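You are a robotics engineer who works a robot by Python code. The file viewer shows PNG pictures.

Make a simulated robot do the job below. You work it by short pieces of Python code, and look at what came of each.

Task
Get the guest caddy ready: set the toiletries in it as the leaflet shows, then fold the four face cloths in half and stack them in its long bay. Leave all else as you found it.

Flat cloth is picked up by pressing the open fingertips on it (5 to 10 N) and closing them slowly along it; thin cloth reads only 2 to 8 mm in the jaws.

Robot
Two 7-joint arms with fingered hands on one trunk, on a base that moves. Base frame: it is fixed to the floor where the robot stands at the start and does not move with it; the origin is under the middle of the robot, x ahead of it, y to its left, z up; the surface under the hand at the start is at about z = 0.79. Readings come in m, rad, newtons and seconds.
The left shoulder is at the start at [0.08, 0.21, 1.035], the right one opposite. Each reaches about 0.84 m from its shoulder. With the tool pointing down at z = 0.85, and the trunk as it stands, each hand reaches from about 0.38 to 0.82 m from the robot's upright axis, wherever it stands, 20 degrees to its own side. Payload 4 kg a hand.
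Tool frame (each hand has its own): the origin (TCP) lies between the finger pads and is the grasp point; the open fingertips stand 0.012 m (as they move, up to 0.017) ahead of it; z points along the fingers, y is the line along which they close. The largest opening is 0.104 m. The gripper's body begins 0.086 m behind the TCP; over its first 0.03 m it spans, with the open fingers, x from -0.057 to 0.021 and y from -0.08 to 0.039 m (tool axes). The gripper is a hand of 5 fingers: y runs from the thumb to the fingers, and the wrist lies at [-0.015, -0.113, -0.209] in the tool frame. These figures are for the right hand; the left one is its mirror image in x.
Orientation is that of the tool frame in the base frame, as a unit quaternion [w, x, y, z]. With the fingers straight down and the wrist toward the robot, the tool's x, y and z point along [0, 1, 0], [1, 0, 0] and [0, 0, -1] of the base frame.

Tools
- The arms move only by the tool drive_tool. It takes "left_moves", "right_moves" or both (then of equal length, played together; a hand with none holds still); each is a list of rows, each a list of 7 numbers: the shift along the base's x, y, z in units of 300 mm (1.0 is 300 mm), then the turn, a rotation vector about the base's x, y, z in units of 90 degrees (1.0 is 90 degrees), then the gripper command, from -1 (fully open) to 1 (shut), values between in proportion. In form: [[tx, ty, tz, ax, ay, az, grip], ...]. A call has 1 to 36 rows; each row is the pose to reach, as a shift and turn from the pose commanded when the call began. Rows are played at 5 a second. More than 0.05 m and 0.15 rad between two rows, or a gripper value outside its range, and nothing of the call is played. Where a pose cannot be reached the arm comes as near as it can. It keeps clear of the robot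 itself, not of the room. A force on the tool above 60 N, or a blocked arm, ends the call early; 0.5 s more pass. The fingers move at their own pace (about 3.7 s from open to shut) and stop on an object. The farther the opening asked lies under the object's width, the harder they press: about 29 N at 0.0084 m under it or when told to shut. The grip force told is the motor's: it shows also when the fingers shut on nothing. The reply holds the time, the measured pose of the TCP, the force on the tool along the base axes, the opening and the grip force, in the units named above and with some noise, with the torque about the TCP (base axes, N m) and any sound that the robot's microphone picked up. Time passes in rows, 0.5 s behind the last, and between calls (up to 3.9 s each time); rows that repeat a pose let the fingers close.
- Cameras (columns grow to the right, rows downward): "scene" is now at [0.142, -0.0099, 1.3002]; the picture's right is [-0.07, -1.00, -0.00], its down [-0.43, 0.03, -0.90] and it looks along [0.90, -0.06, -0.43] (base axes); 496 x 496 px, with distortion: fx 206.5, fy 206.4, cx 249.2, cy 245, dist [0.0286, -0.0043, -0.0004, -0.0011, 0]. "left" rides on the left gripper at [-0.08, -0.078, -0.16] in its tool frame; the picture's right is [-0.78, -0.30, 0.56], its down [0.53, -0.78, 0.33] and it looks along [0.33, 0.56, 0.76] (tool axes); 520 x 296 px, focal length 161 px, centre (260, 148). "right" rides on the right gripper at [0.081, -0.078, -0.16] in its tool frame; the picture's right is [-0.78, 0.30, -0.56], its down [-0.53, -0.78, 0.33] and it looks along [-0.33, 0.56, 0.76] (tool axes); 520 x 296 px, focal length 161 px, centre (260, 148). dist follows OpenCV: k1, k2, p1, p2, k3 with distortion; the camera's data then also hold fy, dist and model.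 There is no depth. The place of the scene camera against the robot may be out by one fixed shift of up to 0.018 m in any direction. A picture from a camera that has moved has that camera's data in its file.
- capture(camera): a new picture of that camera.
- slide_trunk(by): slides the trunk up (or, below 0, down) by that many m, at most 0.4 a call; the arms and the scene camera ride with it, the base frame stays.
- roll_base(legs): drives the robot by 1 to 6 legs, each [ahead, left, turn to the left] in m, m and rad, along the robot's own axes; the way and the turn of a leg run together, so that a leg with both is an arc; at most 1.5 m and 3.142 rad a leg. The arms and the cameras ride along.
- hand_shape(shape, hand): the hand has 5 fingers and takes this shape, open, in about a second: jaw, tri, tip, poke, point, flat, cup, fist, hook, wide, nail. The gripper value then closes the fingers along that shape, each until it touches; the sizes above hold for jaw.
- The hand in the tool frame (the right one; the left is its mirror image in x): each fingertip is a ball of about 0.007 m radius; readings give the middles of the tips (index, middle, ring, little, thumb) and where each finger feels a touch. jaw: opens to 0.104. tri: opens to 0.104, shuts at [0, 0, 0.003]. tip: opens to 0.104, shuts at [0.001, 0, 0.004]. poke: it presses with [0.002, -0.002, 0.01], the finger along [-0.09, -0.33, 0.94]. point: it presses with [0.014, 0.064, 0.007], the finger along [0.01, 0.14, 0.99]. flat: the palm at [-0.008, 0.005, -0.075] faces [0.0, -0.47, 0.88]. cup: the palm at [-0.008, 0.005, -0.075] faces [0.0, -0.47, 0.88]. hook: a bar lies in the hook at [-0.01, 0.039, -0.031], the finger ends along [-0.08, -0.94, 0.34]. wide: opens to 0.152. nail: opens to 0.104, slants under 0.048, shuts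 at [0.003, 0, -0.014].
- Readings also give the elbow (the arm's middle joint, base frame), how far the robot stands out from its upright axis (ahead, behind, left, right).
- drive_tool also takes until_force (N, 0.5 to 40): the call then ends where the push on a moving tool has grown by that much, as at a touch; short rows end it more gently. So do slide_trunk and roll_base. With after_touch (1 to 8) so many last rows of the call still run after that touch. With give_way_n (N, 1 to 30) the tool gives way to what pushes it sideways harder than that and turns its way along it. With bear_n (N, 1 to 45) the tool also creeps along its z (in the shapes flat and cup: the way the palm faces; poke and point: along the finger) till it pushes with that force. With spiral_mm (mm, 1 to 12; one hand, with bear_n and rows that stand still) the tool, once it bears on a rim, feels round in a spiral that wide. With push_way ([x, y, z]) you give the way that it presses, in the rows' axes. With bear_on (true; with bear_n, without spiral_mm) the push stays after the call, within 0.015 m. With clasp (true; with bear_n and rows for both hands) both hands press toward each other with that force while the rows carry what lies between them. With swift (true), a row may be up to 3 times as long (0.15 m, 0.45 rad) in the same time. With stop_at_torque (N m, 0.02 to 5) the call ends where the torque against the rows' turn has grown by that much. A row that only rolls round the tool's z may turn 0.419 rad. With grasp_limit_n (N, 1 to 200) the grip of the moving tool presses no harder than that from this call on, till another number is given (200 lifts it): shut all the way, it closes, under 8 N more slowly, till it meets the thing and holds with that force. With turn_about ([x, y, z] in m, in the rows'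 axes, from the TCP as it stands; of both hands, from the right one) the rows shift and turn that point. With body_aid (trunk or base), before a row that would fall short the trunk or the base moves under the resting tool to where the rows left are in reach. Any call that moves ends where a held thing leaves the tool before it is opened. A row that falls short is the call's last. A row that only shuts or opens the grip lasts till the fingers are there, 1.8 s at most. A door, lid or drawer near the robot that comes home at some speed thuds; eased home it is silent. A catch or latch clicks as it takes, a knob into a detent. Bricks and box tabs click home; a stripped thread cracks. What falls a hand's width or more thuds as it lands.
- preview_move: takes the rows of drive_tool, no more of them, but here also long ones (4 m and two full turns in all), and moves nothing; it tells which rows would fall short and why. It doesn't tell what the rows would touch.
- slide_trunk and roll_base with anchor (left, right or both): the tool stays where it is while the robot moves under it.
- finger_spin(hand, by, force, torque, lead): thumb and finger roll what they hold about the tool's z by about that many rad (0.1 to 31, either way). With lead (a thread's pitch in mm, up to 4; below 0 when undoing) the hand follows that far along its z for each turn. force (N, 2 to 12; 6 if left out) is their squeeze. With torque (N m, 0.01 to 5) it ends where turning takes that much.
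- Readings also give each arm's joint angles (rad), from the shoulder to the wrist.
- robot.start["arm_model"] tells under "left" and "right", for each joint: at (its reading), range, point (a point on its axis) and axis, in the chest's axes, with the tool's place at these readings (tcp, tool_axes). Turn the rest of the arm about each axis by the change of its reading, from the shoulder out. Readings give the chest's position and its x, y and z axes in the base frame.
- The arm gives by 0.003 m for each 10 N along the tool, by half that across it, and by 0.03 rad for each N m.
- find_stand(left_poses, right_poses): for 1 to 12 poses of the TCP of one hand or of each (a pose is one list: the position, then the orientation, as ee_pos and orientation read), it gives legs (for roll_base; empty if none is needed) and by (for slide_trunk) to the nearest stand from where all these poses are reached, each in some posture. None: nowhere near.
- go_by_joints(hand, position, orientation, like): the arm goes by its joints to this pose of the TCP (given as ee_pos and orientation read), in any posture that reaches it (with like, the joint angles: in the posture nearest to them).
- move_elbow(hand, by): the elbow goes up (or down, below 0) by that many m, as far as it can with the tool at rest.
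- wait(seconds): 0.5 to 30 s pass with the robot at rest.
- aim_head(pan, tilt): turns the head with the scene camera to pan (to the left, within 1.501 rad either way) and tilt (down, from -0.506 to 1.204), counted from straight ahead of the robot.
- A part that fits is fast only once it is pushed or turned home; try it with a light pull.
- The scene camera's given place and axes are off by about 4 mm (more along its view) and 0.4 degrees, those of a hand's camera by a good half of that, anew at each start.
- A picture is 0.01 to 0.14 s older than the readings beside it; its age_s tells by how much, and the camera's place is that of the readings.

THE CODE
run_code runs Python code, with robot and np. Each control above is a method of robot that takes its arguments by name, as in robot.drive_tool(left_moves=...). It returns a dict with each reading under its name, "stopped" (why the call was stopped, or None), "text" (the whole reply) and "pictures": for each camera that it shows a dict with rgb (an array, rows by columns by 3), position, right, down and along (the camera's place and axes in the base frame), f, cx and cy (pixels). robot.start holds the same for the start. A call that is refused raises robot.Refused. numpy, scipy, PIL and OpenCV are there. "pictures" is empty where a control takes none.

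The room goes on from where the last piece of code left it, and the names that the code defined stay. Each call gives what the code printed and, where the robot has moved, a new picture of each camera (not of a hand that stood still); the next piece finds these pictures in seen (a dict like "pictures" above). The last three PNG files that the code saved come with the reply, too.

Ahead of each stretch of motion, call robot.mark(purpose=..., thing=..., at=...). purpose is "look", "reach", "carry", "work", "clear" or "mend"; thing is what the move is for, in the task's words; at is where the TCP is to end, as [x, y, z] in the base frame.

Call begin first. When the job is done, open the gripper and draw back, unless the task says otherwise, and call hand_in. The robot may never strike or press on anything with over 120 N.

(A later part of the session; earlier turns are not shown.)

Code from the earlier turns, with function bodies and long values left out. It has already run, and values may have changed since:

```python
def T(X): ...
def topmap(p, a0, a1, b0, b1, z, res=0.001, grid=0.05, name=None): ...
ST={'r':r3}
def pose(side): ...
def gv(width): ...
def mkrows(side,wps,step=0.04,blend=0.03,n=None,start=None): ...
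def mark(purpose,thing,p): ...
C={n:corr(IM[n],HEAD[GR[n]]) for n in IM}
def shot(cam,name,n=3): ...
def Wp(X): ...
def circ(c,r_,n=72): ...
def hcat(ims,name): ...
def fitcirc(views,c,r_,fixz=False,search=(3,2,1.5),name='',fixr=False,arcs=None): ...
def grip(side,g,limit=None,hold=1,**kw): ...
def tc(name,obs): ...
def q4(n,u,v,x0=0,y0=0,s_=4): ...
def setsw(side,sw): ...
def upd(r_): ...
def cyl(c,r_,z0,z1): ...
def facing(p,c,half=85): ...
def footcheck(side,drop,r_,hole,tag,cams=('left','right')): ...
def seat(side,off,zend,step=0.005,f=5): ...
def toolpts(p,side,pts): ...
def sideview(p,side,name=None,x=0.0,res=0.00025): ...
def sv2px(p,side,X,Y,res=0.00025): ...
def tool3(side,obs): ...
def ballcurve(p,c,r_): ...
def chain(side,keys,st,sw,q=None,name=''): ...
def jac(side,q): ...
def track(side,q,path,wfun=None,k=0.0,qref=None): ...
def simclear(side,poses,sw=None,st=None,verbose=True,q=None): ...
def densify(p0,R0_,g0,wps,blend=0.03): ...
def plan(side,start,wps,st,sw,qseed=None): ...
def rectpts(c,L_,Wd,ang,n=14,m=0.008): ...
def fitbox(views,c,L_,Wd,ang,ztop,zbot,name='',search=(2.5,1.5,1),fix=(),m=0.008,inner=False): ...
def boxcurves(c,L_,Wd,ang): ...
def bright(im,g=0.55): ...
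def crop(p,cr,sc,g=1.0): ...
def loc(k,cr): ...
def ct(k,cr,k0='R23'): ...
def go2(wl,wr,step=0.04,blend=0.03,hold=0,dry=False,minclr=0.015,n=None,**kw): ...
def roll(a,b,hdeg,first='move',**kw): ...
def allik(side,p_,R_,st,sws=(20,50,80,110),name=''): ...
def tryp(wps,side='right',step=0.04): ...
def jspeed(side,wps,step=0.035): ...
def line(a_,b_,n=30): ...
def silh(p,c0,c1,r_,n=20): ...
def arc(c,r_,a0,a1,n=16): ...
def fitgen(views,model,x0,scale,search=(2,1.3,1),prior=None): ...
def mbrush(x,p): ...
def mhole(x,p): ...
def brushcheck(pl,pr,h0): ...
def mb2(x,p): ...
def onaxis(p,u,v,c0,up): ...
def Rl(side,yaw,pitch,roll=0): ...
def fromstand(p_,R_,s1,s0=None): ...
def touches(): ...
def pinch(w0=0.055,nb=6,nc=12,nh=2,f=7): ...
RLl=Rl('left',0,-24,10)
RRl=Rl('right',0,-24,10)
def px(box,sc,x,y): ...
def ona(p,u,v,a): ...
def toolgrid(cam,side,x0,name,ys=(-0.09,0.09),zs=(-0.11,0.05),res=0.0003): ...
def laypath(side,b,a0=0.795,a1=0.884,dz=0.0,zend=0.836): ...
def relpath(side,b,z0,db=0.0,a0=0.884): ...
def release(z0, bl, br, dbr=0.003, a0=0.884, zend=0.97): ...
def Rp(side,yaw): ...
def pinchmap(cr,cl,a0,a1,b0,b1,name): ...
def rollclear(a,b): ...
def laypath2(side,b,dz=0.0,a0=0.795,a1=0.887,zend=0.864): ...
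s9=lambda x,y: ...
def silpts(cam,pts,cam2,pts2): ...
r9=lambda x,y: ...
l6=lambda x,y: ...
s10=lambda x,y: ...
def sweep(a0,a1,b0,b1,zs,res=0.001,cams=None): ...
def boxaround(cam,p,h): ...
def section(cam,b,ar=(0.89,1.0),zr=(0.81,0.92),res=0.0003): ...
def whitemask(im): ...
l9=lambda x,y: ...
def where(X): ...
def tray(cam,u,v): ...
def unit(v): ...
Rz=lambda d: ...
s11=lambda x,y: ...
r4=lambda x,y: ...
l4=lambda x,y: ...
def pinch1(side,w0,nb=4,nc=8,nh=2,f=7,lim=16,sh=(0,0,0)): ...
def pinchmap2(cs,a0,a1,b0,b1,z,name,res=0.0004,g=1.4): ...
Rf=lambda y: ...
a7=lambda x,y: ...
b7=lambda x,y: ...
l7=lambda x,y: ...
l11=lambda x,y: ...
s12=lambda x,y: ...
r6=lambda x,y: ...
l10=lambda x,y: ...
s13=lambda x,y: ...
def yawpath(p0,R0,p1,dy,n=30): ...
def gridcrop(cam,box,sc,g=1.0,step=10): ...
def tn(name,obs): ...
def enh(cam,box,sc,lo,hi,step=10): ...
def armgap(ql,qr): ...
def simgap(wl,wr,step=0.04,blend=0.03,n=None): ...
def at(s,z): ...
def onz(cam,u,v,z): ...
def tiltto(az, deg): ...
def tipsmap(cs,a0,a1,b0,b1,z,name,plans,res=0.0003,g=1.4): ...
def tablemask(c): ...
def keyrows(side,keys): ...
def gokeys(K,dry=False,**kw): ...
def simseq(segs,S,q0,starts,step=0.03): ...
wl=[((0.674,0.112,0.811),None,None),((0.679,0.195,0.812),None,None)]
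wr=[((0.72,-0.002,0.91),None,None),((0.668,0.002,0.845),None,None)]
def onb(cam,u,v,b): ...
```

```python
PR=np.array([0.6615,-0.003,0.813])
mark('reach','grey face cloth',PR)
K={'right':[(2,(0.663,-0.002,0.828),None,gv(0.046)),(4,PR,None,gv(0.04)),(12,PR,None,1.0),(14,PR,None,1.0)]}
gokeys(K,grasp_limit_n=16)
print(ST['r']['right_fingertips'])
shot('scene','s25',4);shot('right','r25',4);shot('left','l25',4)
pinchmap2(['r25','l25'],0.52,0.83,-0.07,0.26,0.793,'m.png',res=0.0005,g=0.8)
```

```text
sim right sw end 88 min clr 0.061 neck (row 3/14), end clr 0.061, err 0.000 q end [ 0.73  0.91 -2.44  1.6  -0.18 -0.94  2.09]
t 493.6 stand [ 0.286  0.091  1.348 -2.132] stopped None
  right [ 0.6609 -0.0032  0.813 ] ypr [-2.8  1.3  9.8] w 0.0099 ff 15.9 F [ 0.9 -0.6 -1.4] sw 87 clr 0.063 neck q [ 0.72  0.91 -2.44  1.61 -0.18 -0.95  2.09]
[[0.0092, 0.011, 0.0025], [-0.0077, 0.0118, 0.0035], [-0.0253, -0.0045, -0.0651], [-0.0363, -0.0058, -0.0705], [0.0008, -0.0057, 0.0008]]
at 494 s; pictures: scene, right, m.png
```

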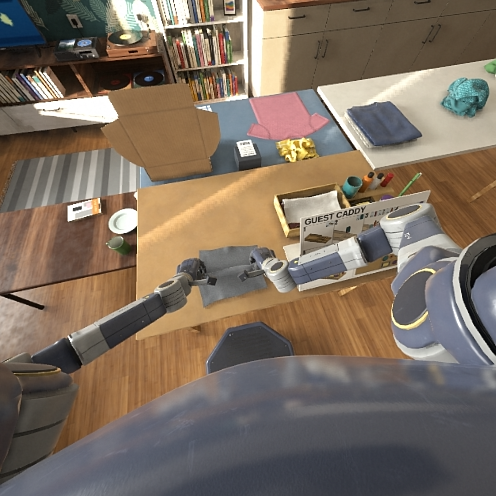

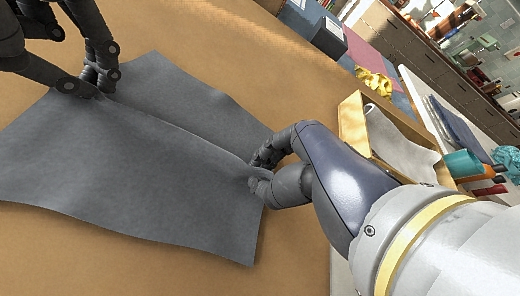

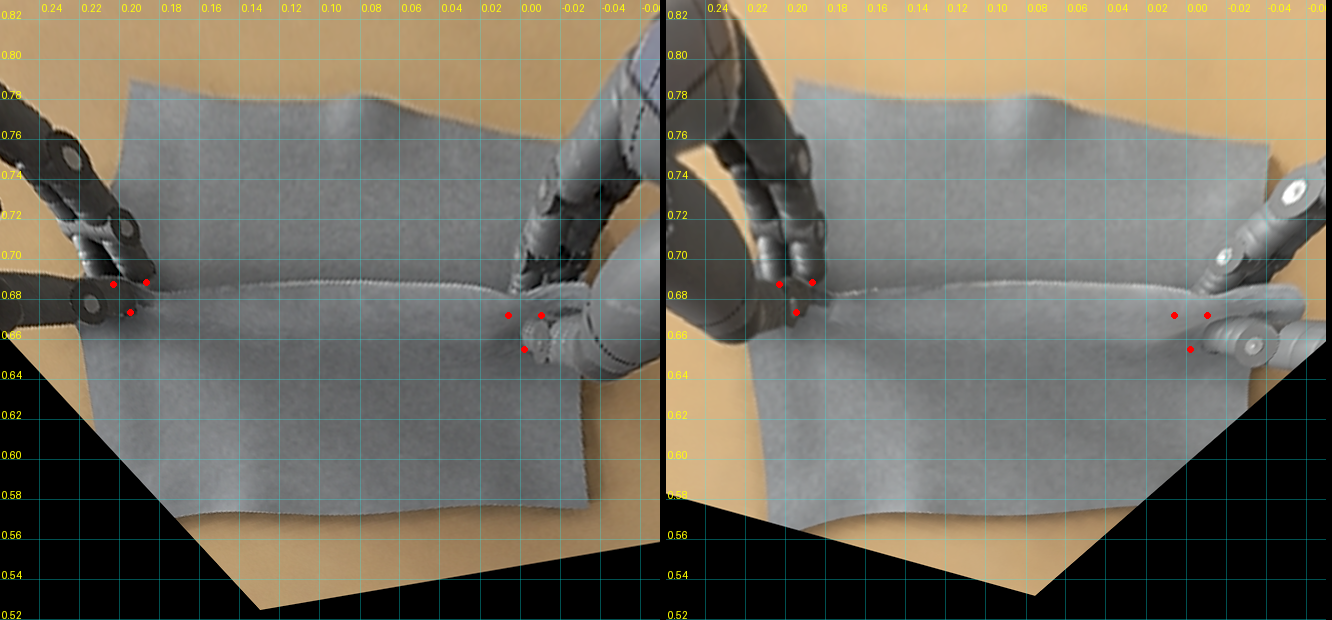

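```python
pl,RL0=pose('left');pr,RR0=pose('right')
wl=[(pl+(0,0,0.04),None,None),((0.678,0.196,0.955),None,None),((0.797,0.189,1.015),RLl,None)]
wr=[(pr+(0,0.001,0.03),None,None),((0.666,-0.001,0.944),None,None),((0.797,-0.007,1.004),RRl,None)]
a_=mkrows('left',wl,0.024,0.03,15)[1];b_=mkrows('right',wr,0.024,0.03,15)[1];print(np.round([np.linalg.norm(x[0]-y[0]) for x,y in zip(a_,b_)],3))
simgap(wl,wr,step=0.024,n=15)
mark('work','grey face cloth (fold in half)',(0.797,-0.007,1.004))
go2(wl,wr,step=0.024,n=15,hold=1)
print(ST['r']['left_fingertips'],ST['r']['right_fingertips'])
shot('scene','s26',4);shot('right','r26',3);shot('left','l26',3)
hcat([gridcrop('r26',(0,0,340,296),3,0.8,20),gridcrop('l26',(200,0,520,296),3,0.8,20)],'r.png')
gridcrop('s26',(170,170,310,280),7,0.8).save('s.png')
rollclear(0.40,-0.317)
```

```text
[0.199 0.198 0.198 0.198 0.198 0.197 0.197 0.197 0.197 0.197 0.197 0.197 0.197 0.196 0.196]
  arm gap min 0.028 cam-cam at row 14/15; end 0.028 cam-cam
  sim left sw end 76 min clr 0.259 cam (row 0/15), end clr 0.302, err 0.000 q end [ 0.65  1.23 -1.55  1.46  1.14 -1.29  0.95]
  sim right sw end 105 min clr 0.061 neck (row 0/15), end clr 0.122, err 0.000 q end [ 0.47  1.53 -1.93  1.37  1.5  -0.95  1.  ]
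t 497.3 stand [ 0.287  0.091  1.348 -2.132] stopped None
  left [0.7971 0.189  1.0153] ypr [ -0.1 -24.   -9.8] w 0.0088 ff 16.1 F [-0.1  0.5 -2.9] sw 75 clr 0.303 cam q [ 0.66  1.22 -1.55  1.47  1.13 -1.3   0.95]
  right [ 0.7978 -0.0067  1.0044] ypr [ -0.1 -23.6  10.2] w 0.0075 ff 15.9 F [-0.2 -1.3 -2.7] sw 102 clr 0.123 neck q [ 0.49  1.5  -1.89  1.39  1.44 -0.98  1.02]
[[-0.0087, 0.0108, 0.0033], [0.0089, 0.0103, 0.002], [0.0262, -0.0051, -0.0651], [0.037, -0.006, -0.07], [-0.0007, -0.003, 0.0002]] [[0.0078, 0.0098, 0.0027], [-0.0098, 0.0091, 0.0031], [-0.0253, -0.0045, -0.0651], [-0.0363, -0.0058, -0.0705], [-0.0004, -0.0071, 0.0018]]
['123n', '97t', '79t', '78t', '89t', '100t', '112t', '123t', '134t', '145t', '156t']
at 498 s; pictures: scene, right, left, r.png, s.png
```

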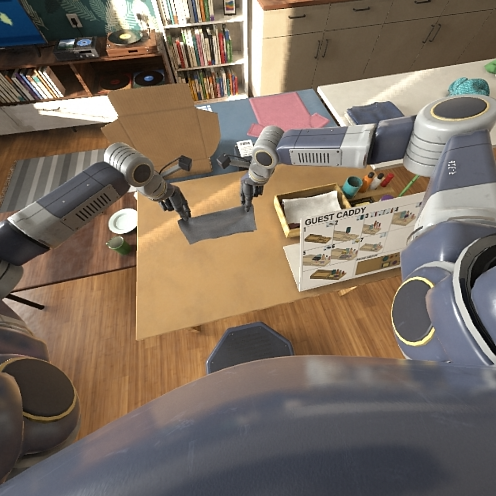

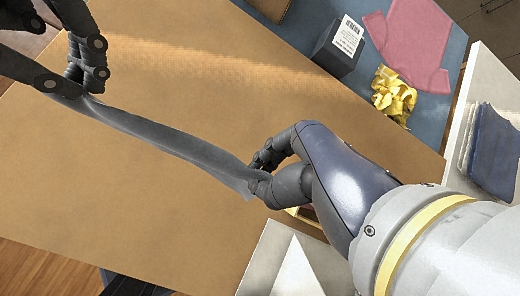

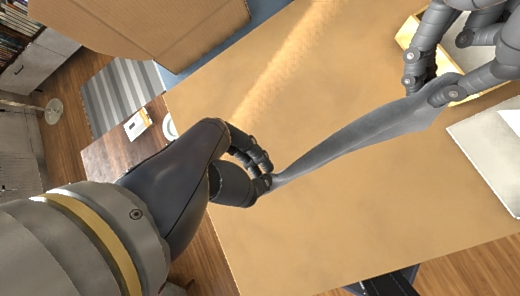

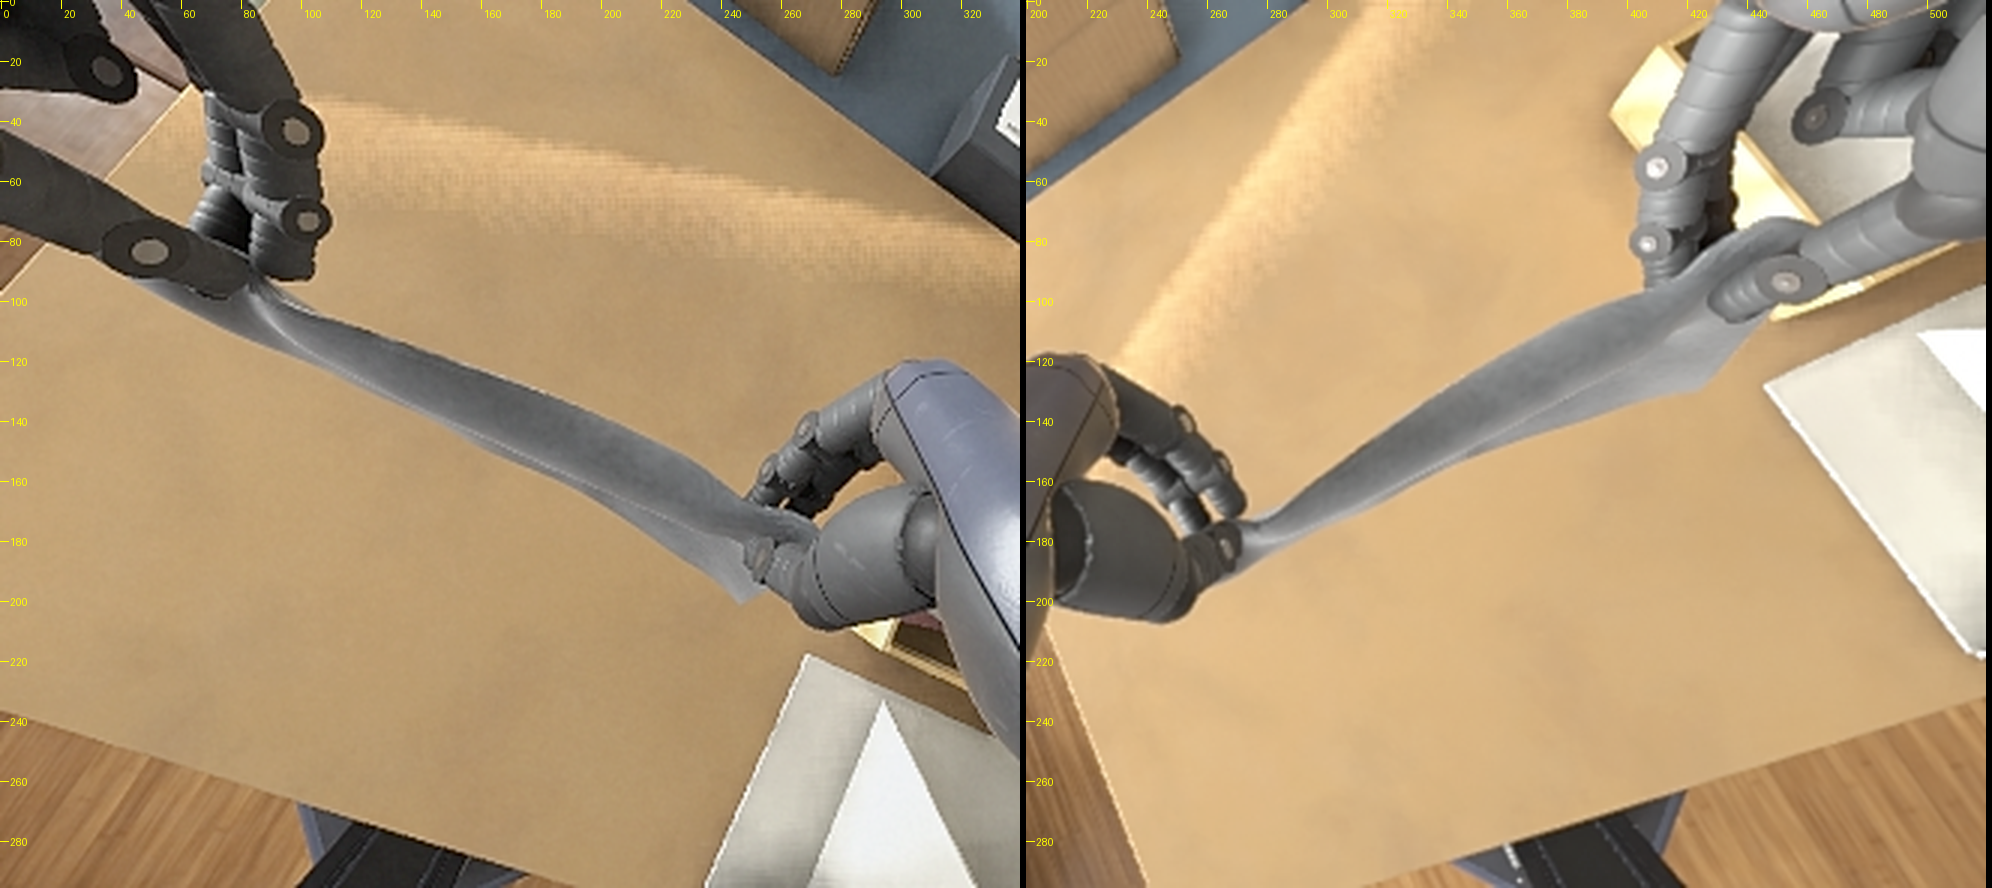

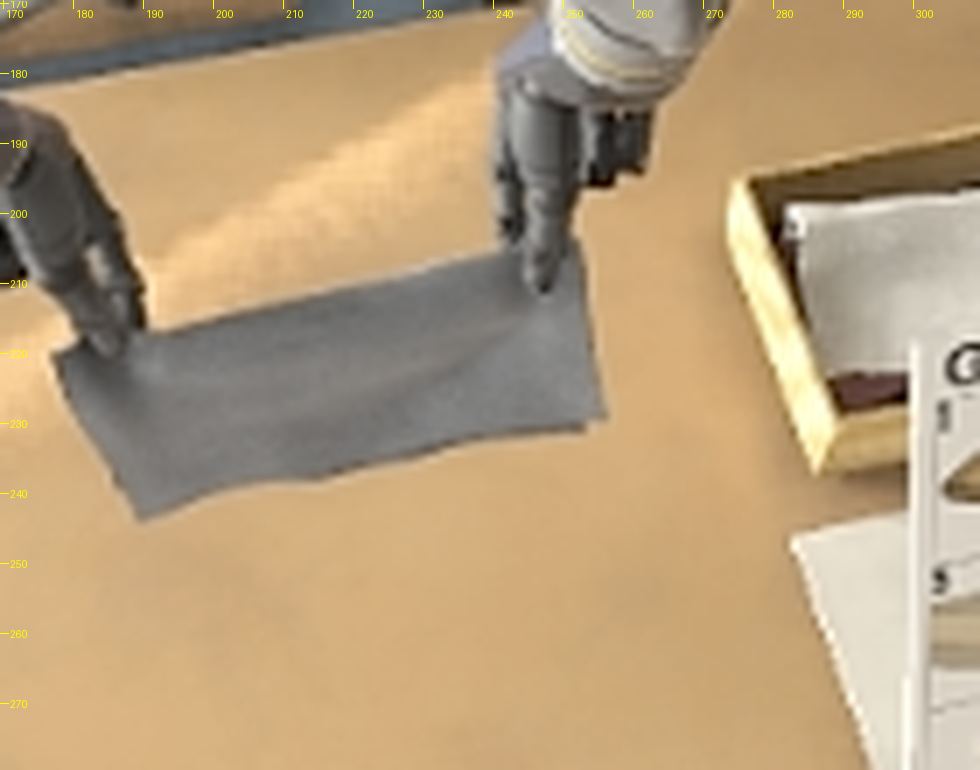

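```python
shot('right','r26',12);shot('left','l26',12)
hcat([enh('l24',(240,150,290,200),12,0,200,5),enh('l26',(240,150,290,200),12,0,220,5),enh('r26',(30,60,120,125),9,0,200,5)],'m.png')
tn('grey nearR',[('r26',246.5,201),('l26',425,129.5)])
r=upd(robot.capture(camera='left')) if False else None
```

```text
grey nearR     [ 0.7569 -0.034   0.9183] [0.1 0.1]
at 498 s; pictures: none, as the robot has not moved
```

View m.png

```text
The path m.png is not an absolute path, it should start with `/`. Maybe you meant /m.png?
```

```python
hcat([enh('l24',(240,150,290,200),12,0,200,5),enh('l26',(240,150,290,200),12,0,220,5),enh('r26',(30,60,120,125),9,0,200,5)],'grip_left.png')
```

```text
at 498 s; pictures: none, as the robot has not moved
```

```python
hcat([enh('l24',(240,150,290,200),11,0,200,5),enh('l26',(240,150,290,200),11,0,220,5),enh('r26',(30,60,120,125),8,0,200,5)],'m.png')
```

```text
at 498 s; pictures: m.png
```

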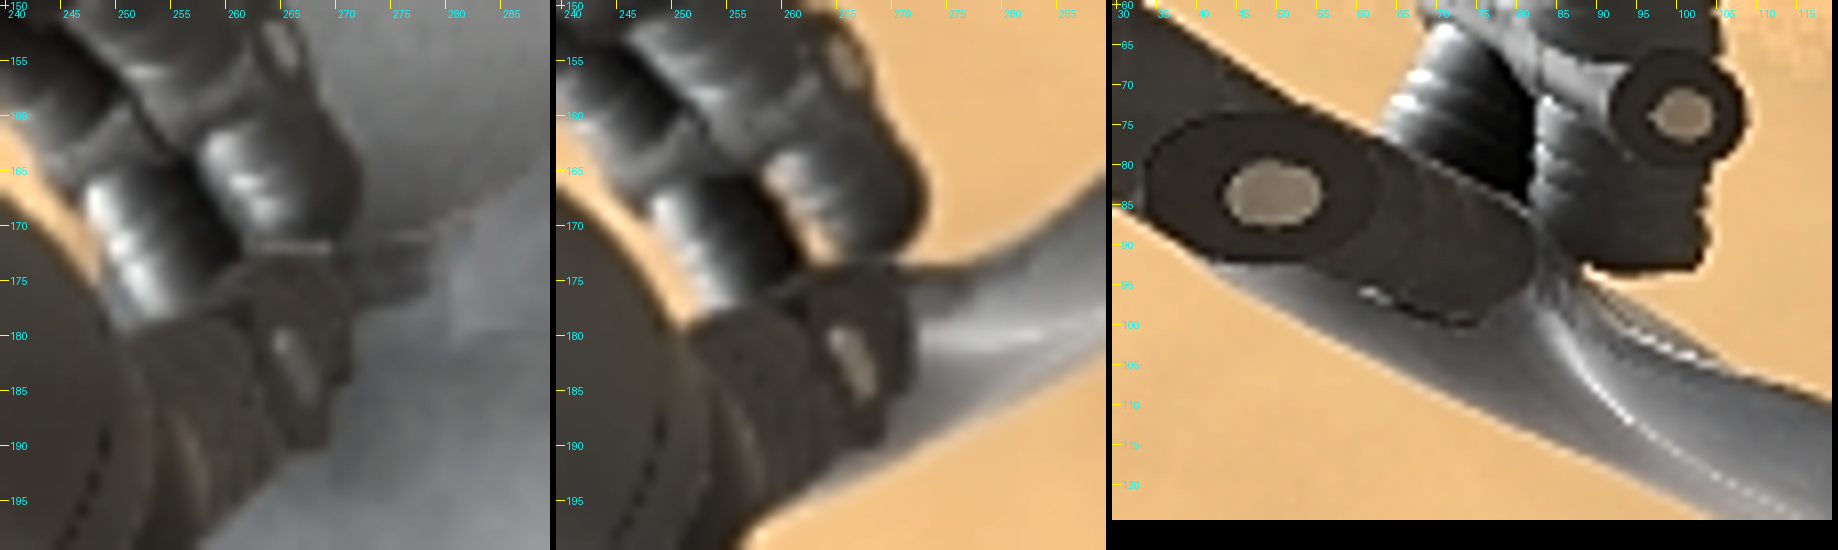

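```python
mark('carry','grey face cloth',(0.909,-0.412,1.004))
roll(0.398,-0.315,-2.1)
print(ST['r']['left_fingertips'],ST['r']['right_fingertips'])
shot('scene','s27',4);shot('right','r27',4);shot('left','l27',4)
hcat([bright(topmap(C[c],0.72,1.0,-0.56,-0.12,0.835,res=0.0007,grid=0.05),1.0) for c in ('s27','r27','l27')],'m.png')
hcat([gridcrop('s27',(170,190,290,290),8,0.8),enh('l27',(240,150,290,200),11,0,220,5)],'s.png')
```

```text
t 501.7 stand [ 0.398 -0.317  1.348 -2.218] stopped None
  left [ 0.9073 -0.2197  1.0152] ypr [ -0.2 -24.   -9.9] w 0.0052 ff 15.3 F [-0.5  0.7 -1.9] sw 75 clr 0.154 thumb q [ 0.66  1.22 -1.55  1.47  1.13 -1.3   0.95]
  right [ 0.9075 -0.4153  1.0039] ypr [ -0.3 -23.6  10.1] w 0.0075 ff 16.2 F [ 2.4 -3.2 -1.8] sw 102 clr 0.154 thumb q [ 0.49  1.5  -1.89  1.39  1.44 -0.98  1.02]
[[-0.008, 0.0106, 0.0038], [0.0084, 0.0087, 0.0032], [0.0262, -0.0051, -0.0651], [0.037, -0.006, -0.07], [-0.0014, -0.0025, 0.0019]] [[0.0078, 0.0098, 0.0027], [-0.0098, 0.0091, 0.0031], [-0.0253, -0.0045, -0.0651], [-0.0363, -0.0058, -0.0705], [-0.0004, -0.0071, 0.0018]]
at 502 s; pictures: scene, right, left, m.png, s.png
```

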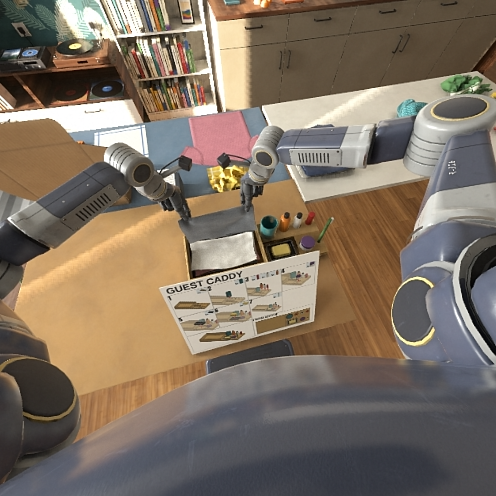

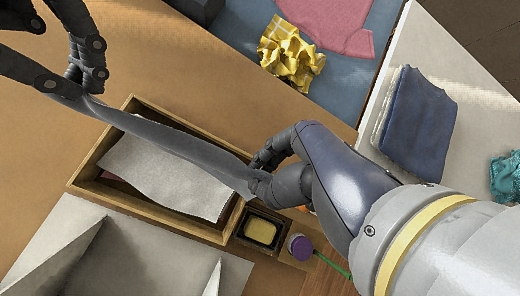

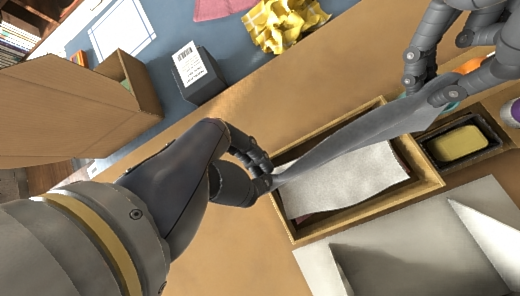

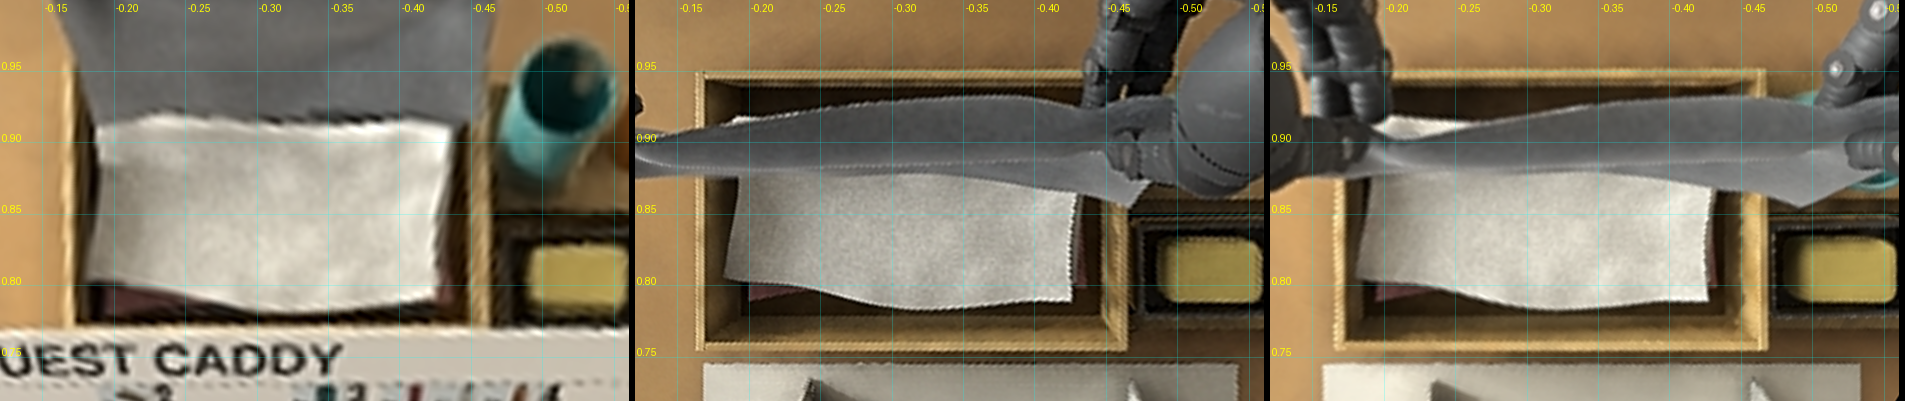

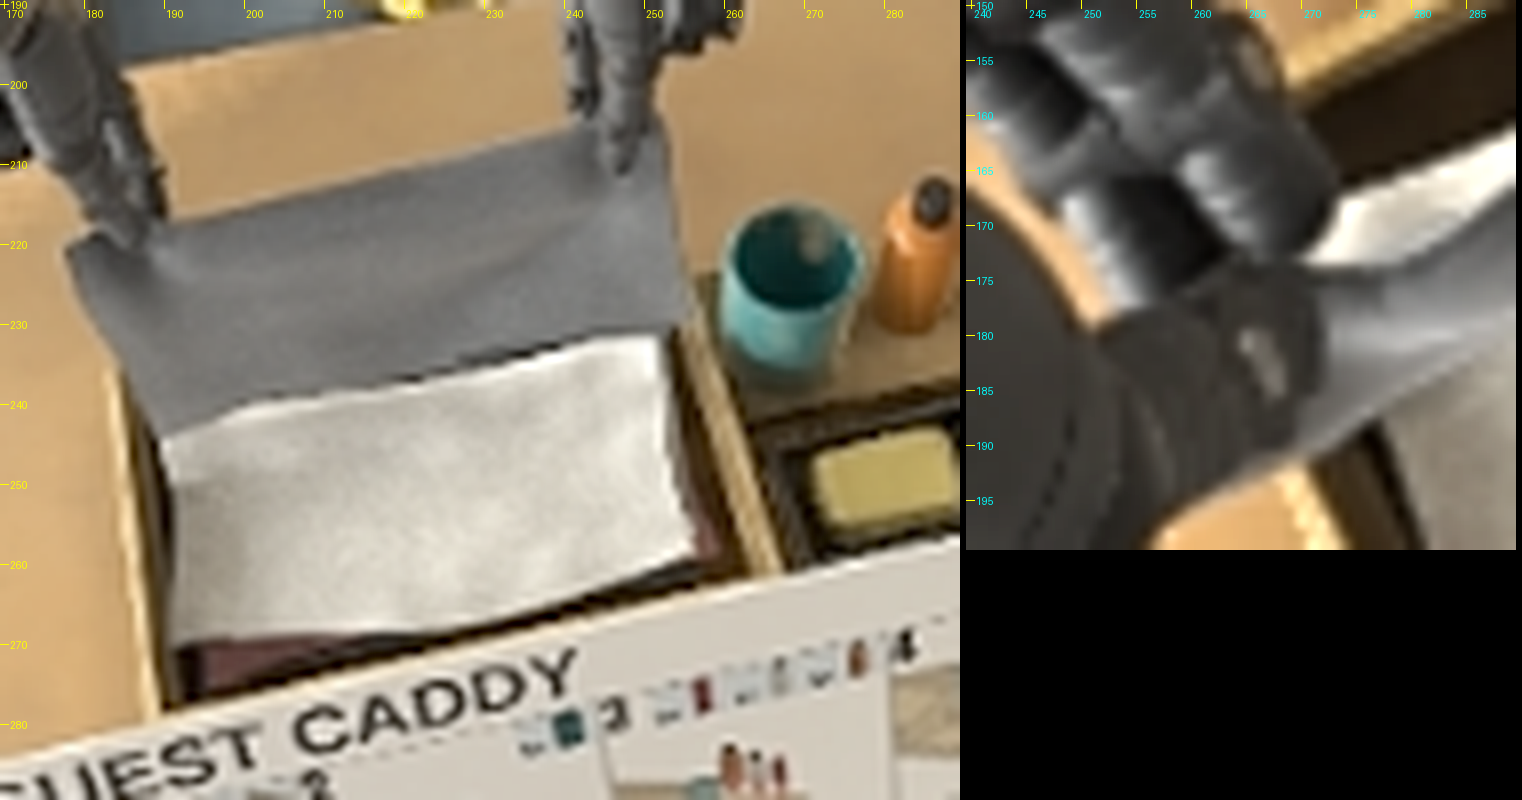

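```python
def lp(side,b,pts):
    return [((a,b,z),Rl(side,0,pt,10),None) for (a,z),pt in zip(pts,(-24,-24,-22,-18,-15))]
wl=lp('left',-0.2115,[(0.80,1.005),(0.803,0.963),(0.838,0.928),(0.875,0.896),(0.902,0.876)])
wr=lp('right',-0.4045,[(0.803,0.992),(0.806,0.949),(0.836,0.918),(0.866,0.894),(0.889,0.878)])
a_=mkrows('left',wl,0.018,0.018,17)[1];b_=mkrows('right',wr,0.018,0.018,17)[1];print(np.round([np.linalg.norm(x[0]-y[0]) for x,y in zip(a_,b_)],4))
mark('carry','grey face cloth',wr[-1][0])
go2(wl,wr,step=0.018,blend=0.018,n=17,hold=1)
print(ST['r']['left_fingertips'],ST['r']['right_fingertips'])
shot('scene','s28',4);shot('right','r28',3);shot('left','l28',3)
hcat([gridcrop('r28',(0,0,330,296),3,0.8,20),gridcrop('l28',(200,0,520,296),3,0.8,20)],'r.png')
hcat([bright(topmap(C[c],0.72,1.0,-0.56,-0.12,0.843,res=0.0007,grid=0.05),0.8) for c in ('s28','r28','l28')],'m.png')
```

```text
[0.1959 0.1956 0.1953 0.195  0.1947 0.1943 0.1936 0.1931 0.1931 0.1931 0.1932 0.1932 0.1933 0.1933 0.1933 0.1934 0.1934]
  sim left sw end 74 min clr 0.052 thumb (row 6/17), end clr 0.084, err 0.000 q end [ 0.73  0.96 -1.79  1.36  0.75 -0.92  1.02]
  sim right sw end 103 min clr 0.059 thumb (row 6/17), end clr 0.084, err 0.000 q end [ 0.46  1.25 -2.11  1.34  0.95 -0.69  1.35]
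t 506.0 stand [ 0.397 -0.317  1.349 -2.21 ] stopped None
  left [ 0.9016 -0.211   0.8759] ypr [ -0.1 -15.3  -9.9] w 0.0052 ff 16.6 F [-0.5  0.9  0.4] sw 74 clr 0.085 fore q [ 0.74  0.96 -1.79  1.37  0.76 -0.92  1.01]
  right [ 0.8887 -0.404   0.8779] ypr [  0.2 -15.2   9.8] w 0.0075 ff 15.7 F [ 0.  -1.1 -2.6] sw 103 clr 0.084 wrist q [ 0.45  1.25 -2.1   1.34  0.94 -0.7   1.35]
[[-0.008, 0.0106, 0.0038], [0.0084, 0.0087, 0.0032], [0.0262, -0.0051, -0.0651], [0.037, -0.006, -0.07], [-0.0014, -0.0025, 0.0019]] [[0.0078, 0.01, 0.0042], [-0.0098, 0.0091, 0.0031], [-0.0253, -0.0045, -0.0651], [-0.0363, -0.0058, -0.0705], [-0.0004, -0.0071, 0.0018]]
at 506 s; pictures: scene, right, left, r.png, m.png
```

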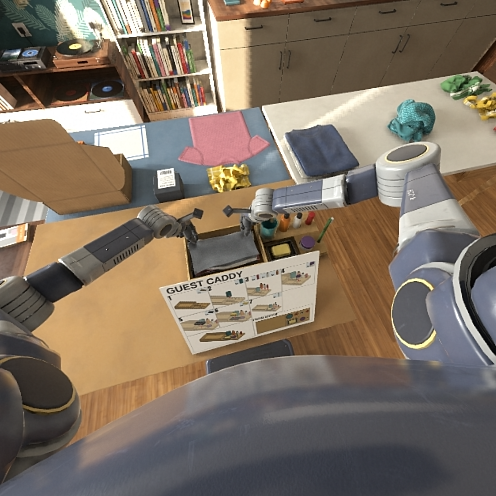

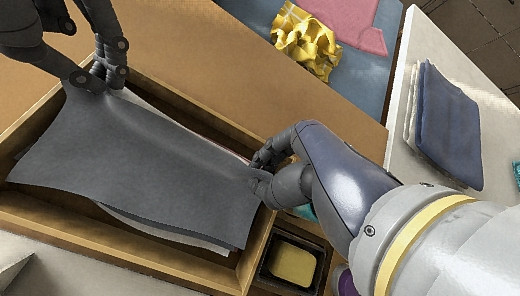

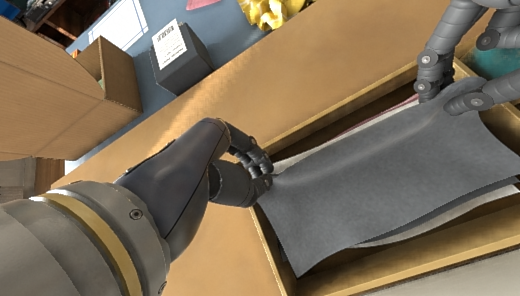

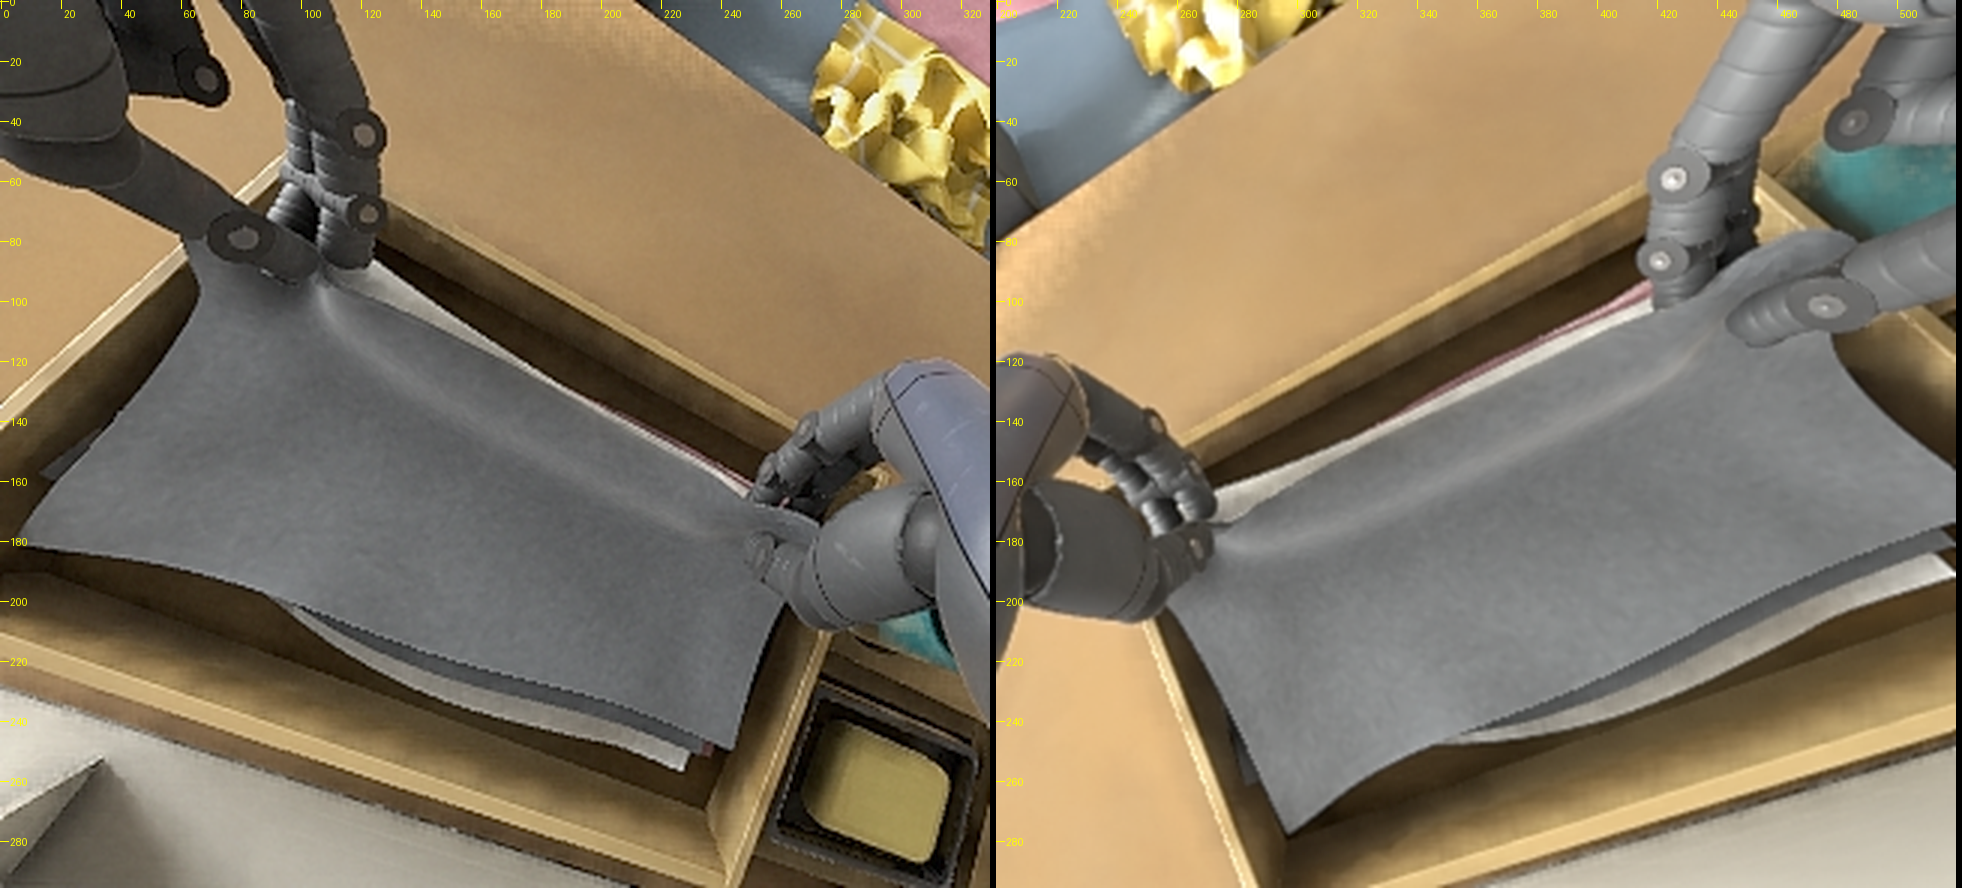

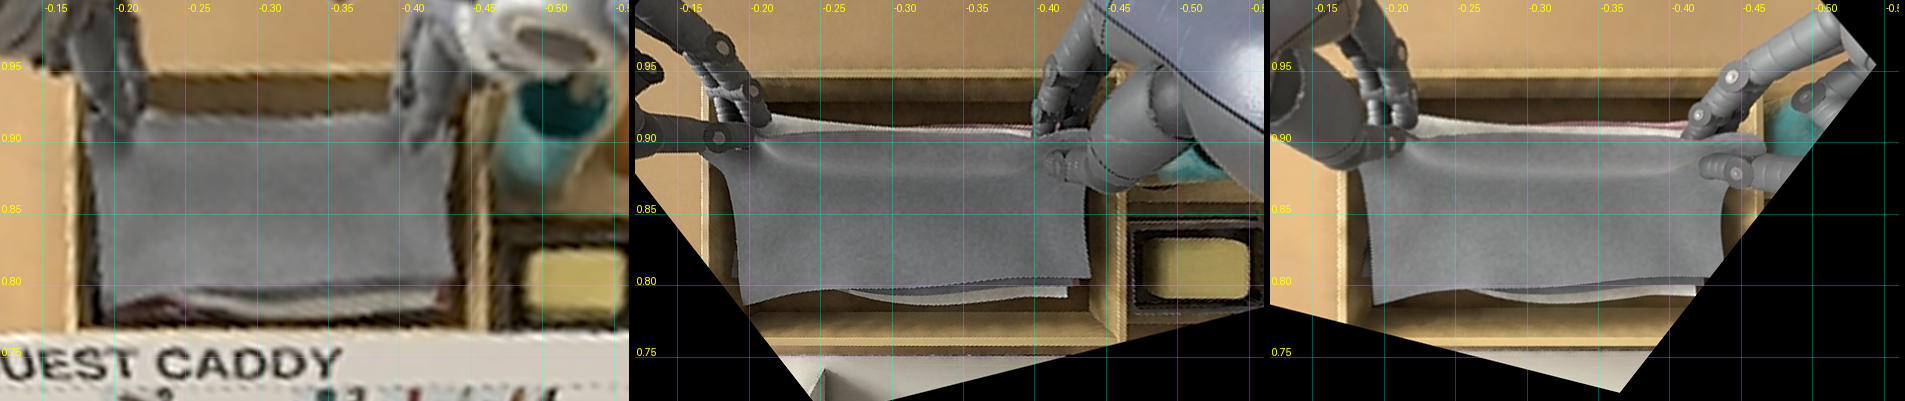

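```python
pl,RL0=pose('left');pr,RR0=pose('right')
K={}
for s,p in (('left',pl),('right',pr)):
    K[s]=[(1,p+(0.002,0,-0.002),None,1.0),(5,p+(0.002,0,0.004),None,gv(0.024)),(6,p+(0.003,0,0.009),None,gv(0.03)),(9,p+(0.014,0,0.038),Rl(s,0,-13,10),gv(0.044))]
mark('clear','grey face cloth',K['right'][-1][1])
gokeys(K)
shot('scene','s29',4);shot('right','r29',4);shot('left','l29',4)
hcat([gridcrop('r29',(0,0,330,296),3,0.8,20),gridcrop('l29',(200,0,520,296),3,0.8,20)],'r.png')
hcat([bright(topmap(C[c],0.72,1.0,-0.56,-0.12,0.845,res=0.0007,grid=0.05),0.8) for c in ('s29','r29','l29')],'m.png')
```

```text
sim left sw end 74 min clr 0.084 fore (row 0/9), end clr 0.106, err 0.000 q end [ 0.74  1.02 -1.75  1.43  0.77 -0.97  1.03]
  sim right sw end 103 min clr 0.086 wrist (row 0/9), end clr 0.104, err 0.000 q end [ 0.47  1.32 -2.07  1.4   0.97 -0.74  1.35]
t 508.4 stand [ 0.397 -0.317  1.348 -2.21 ] stopped None
  left [ 0.9157 -0.211   0.9142] ypr [  0.3 -12.8 -10.2] w 0.0434 ff 0.0 F [-1.1 -1.6 -0.9] sw 74 clr 0.107 fore q [ 0.75  1.02 -1.75  1.44  0.76 -0.97  1.03]
  right [ 0.9024 -0.4041  0.9165] ypr [ -0.2 -13.1   9.9] w 0.0426 ff 0.1 F [ 0.8  0.1 -2.5] sw 103 clr 0.105 wrist q [ 0.47  1.33 -2.06  1.42  0.96 -0.75  1.36]
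at 508 s; pictures: scene, right, left, r.png, m.png
```

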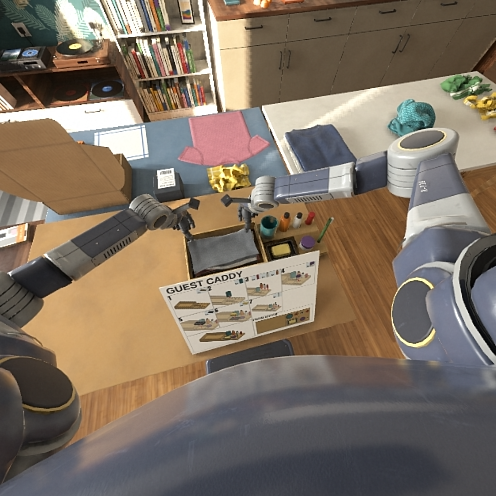

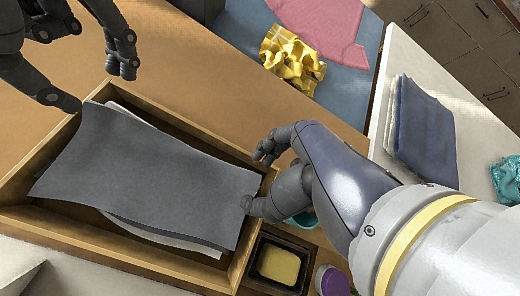

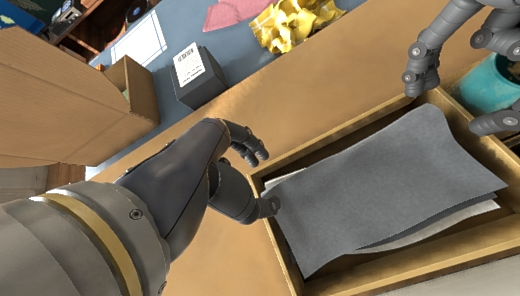

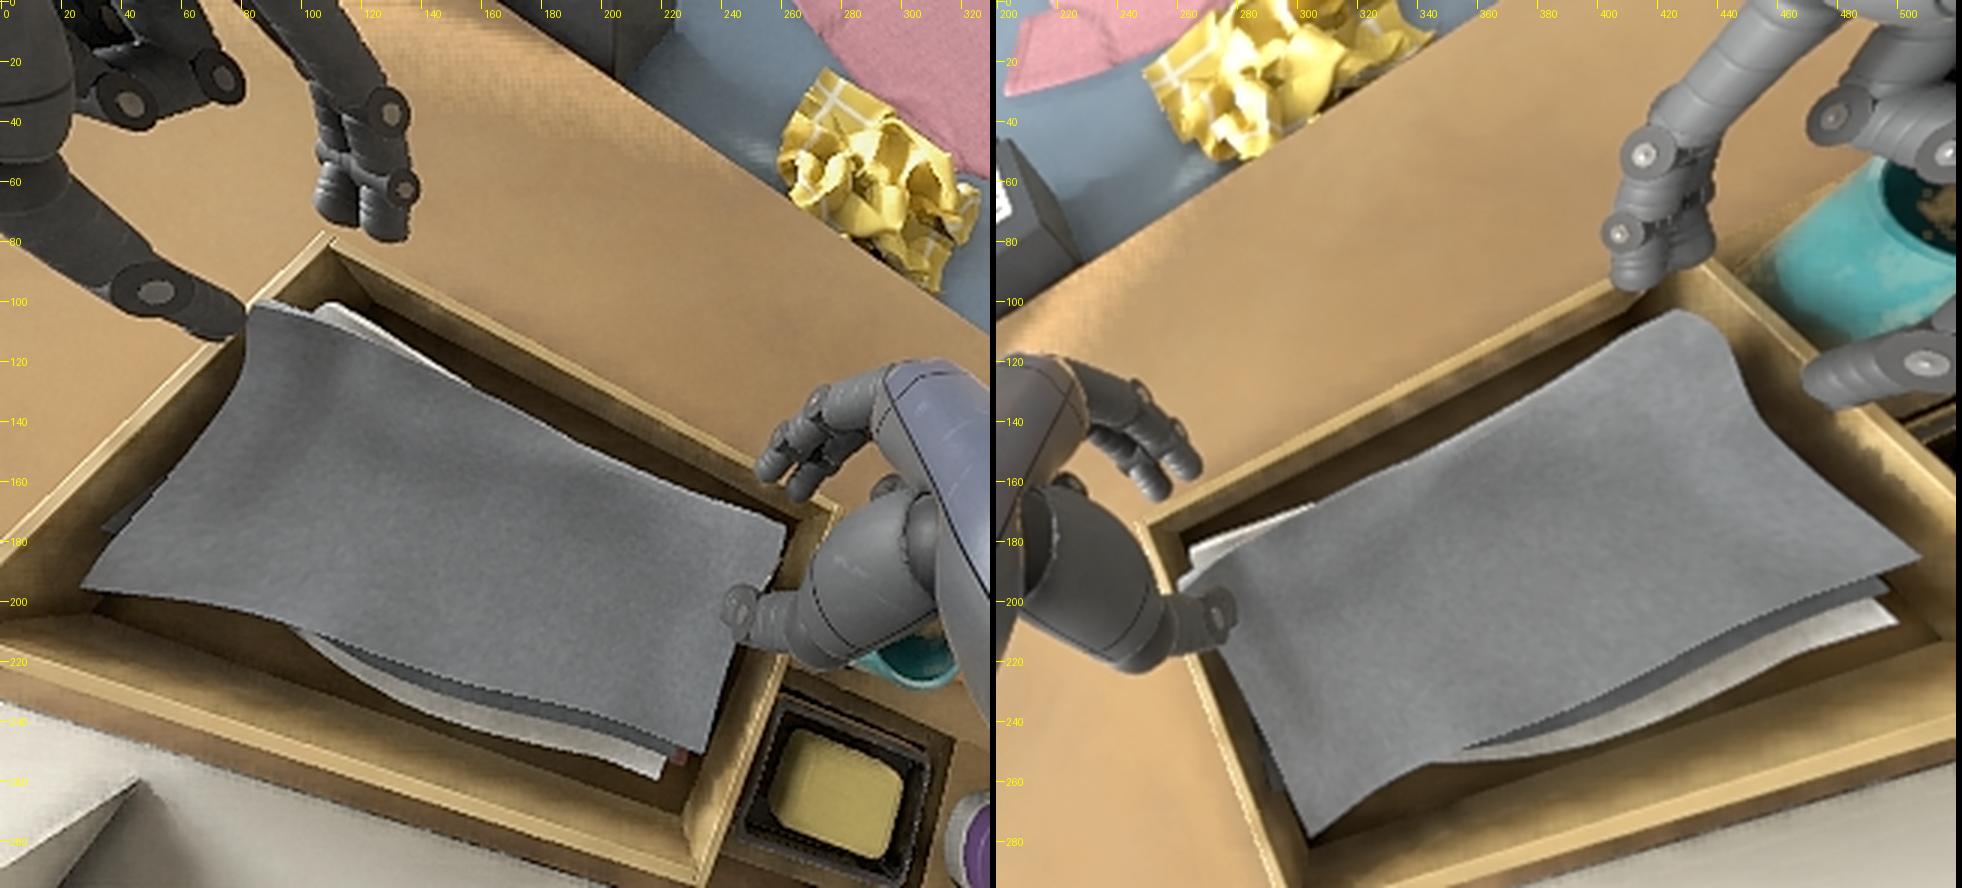

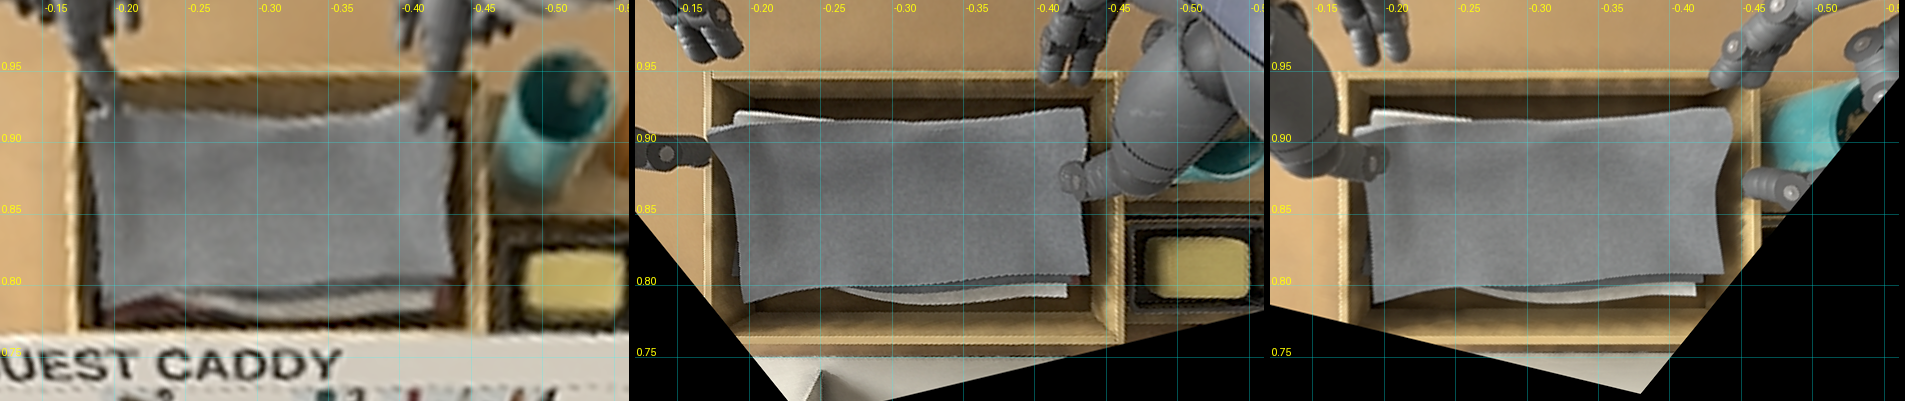

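```python
wl=[((0.925,-0.205,0.98),Rl('left',0,-6,10),gv(0.06)),((0.92,-0.13,1.11),Rl('left',0,8,8),-1.0)]
wr=[((0.917,-0.408,0.98),Rl('right',0,-6,10),gv(0.06)),((0.92,-0.50,1.11),Rl('right',0,8,8),-1.0)]
mark('clear','guest caddy',(0.92,-0.50,1.11))
go2(wl,wr,step=0.03,blend=0.03,hold=2)
shot('scene','s30',12);shot('right','r30',6);shot('left','l30',6)
crop(C['s30'],(150,190,350,365),7,1.0).save('s.png')
hcat([gridcrop('r30',(0,100,330,296),3,0.8,20),gridcrop('l30',(200,100,520,296),3,0.8,20)],'r.png')
```

```text
sim left sw end 77 min clr 0.110 fore (row 0/10), end clr 0.165, err 0.000 q end [ 1.12  1.29 -1.59  1.96  0.74 -1.08  1.03]
  sim right sw end 108 min clr 0.107 wrist (row 0/10), end clr 0.164, err 0.000 q end [ 0.91  1.72 -1.89  1.9   0.82 -0.76  1.42]
t 511.2 stand [ 0.396 -0.317  1.348 -2.21 ] stopped None
  left [ 0.92   -0.1303  1.1097] ypr [-0.1  7.9 -7.7] w 0.1014 ff 0.1 F [-0.6 -0.4 -1.1] sw 77 clr 0.164 thumb q [ 1.12  1.29 -1.59  1.96  0.74 -1.08  1.03]
  right [ 0.9203 -0.5     1.1095] ypr [0.1 8.3 8.3] w 0.1011 ff 0.0 F [-0.2 -1.3 -1.2] sw 107 clr 0.164 thumb q [ 0.92  1.72 -1.88  1.91  0.81 -0.76  1.42]
at 511 s; pictures: scene, right, left, s.png, r.png
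```

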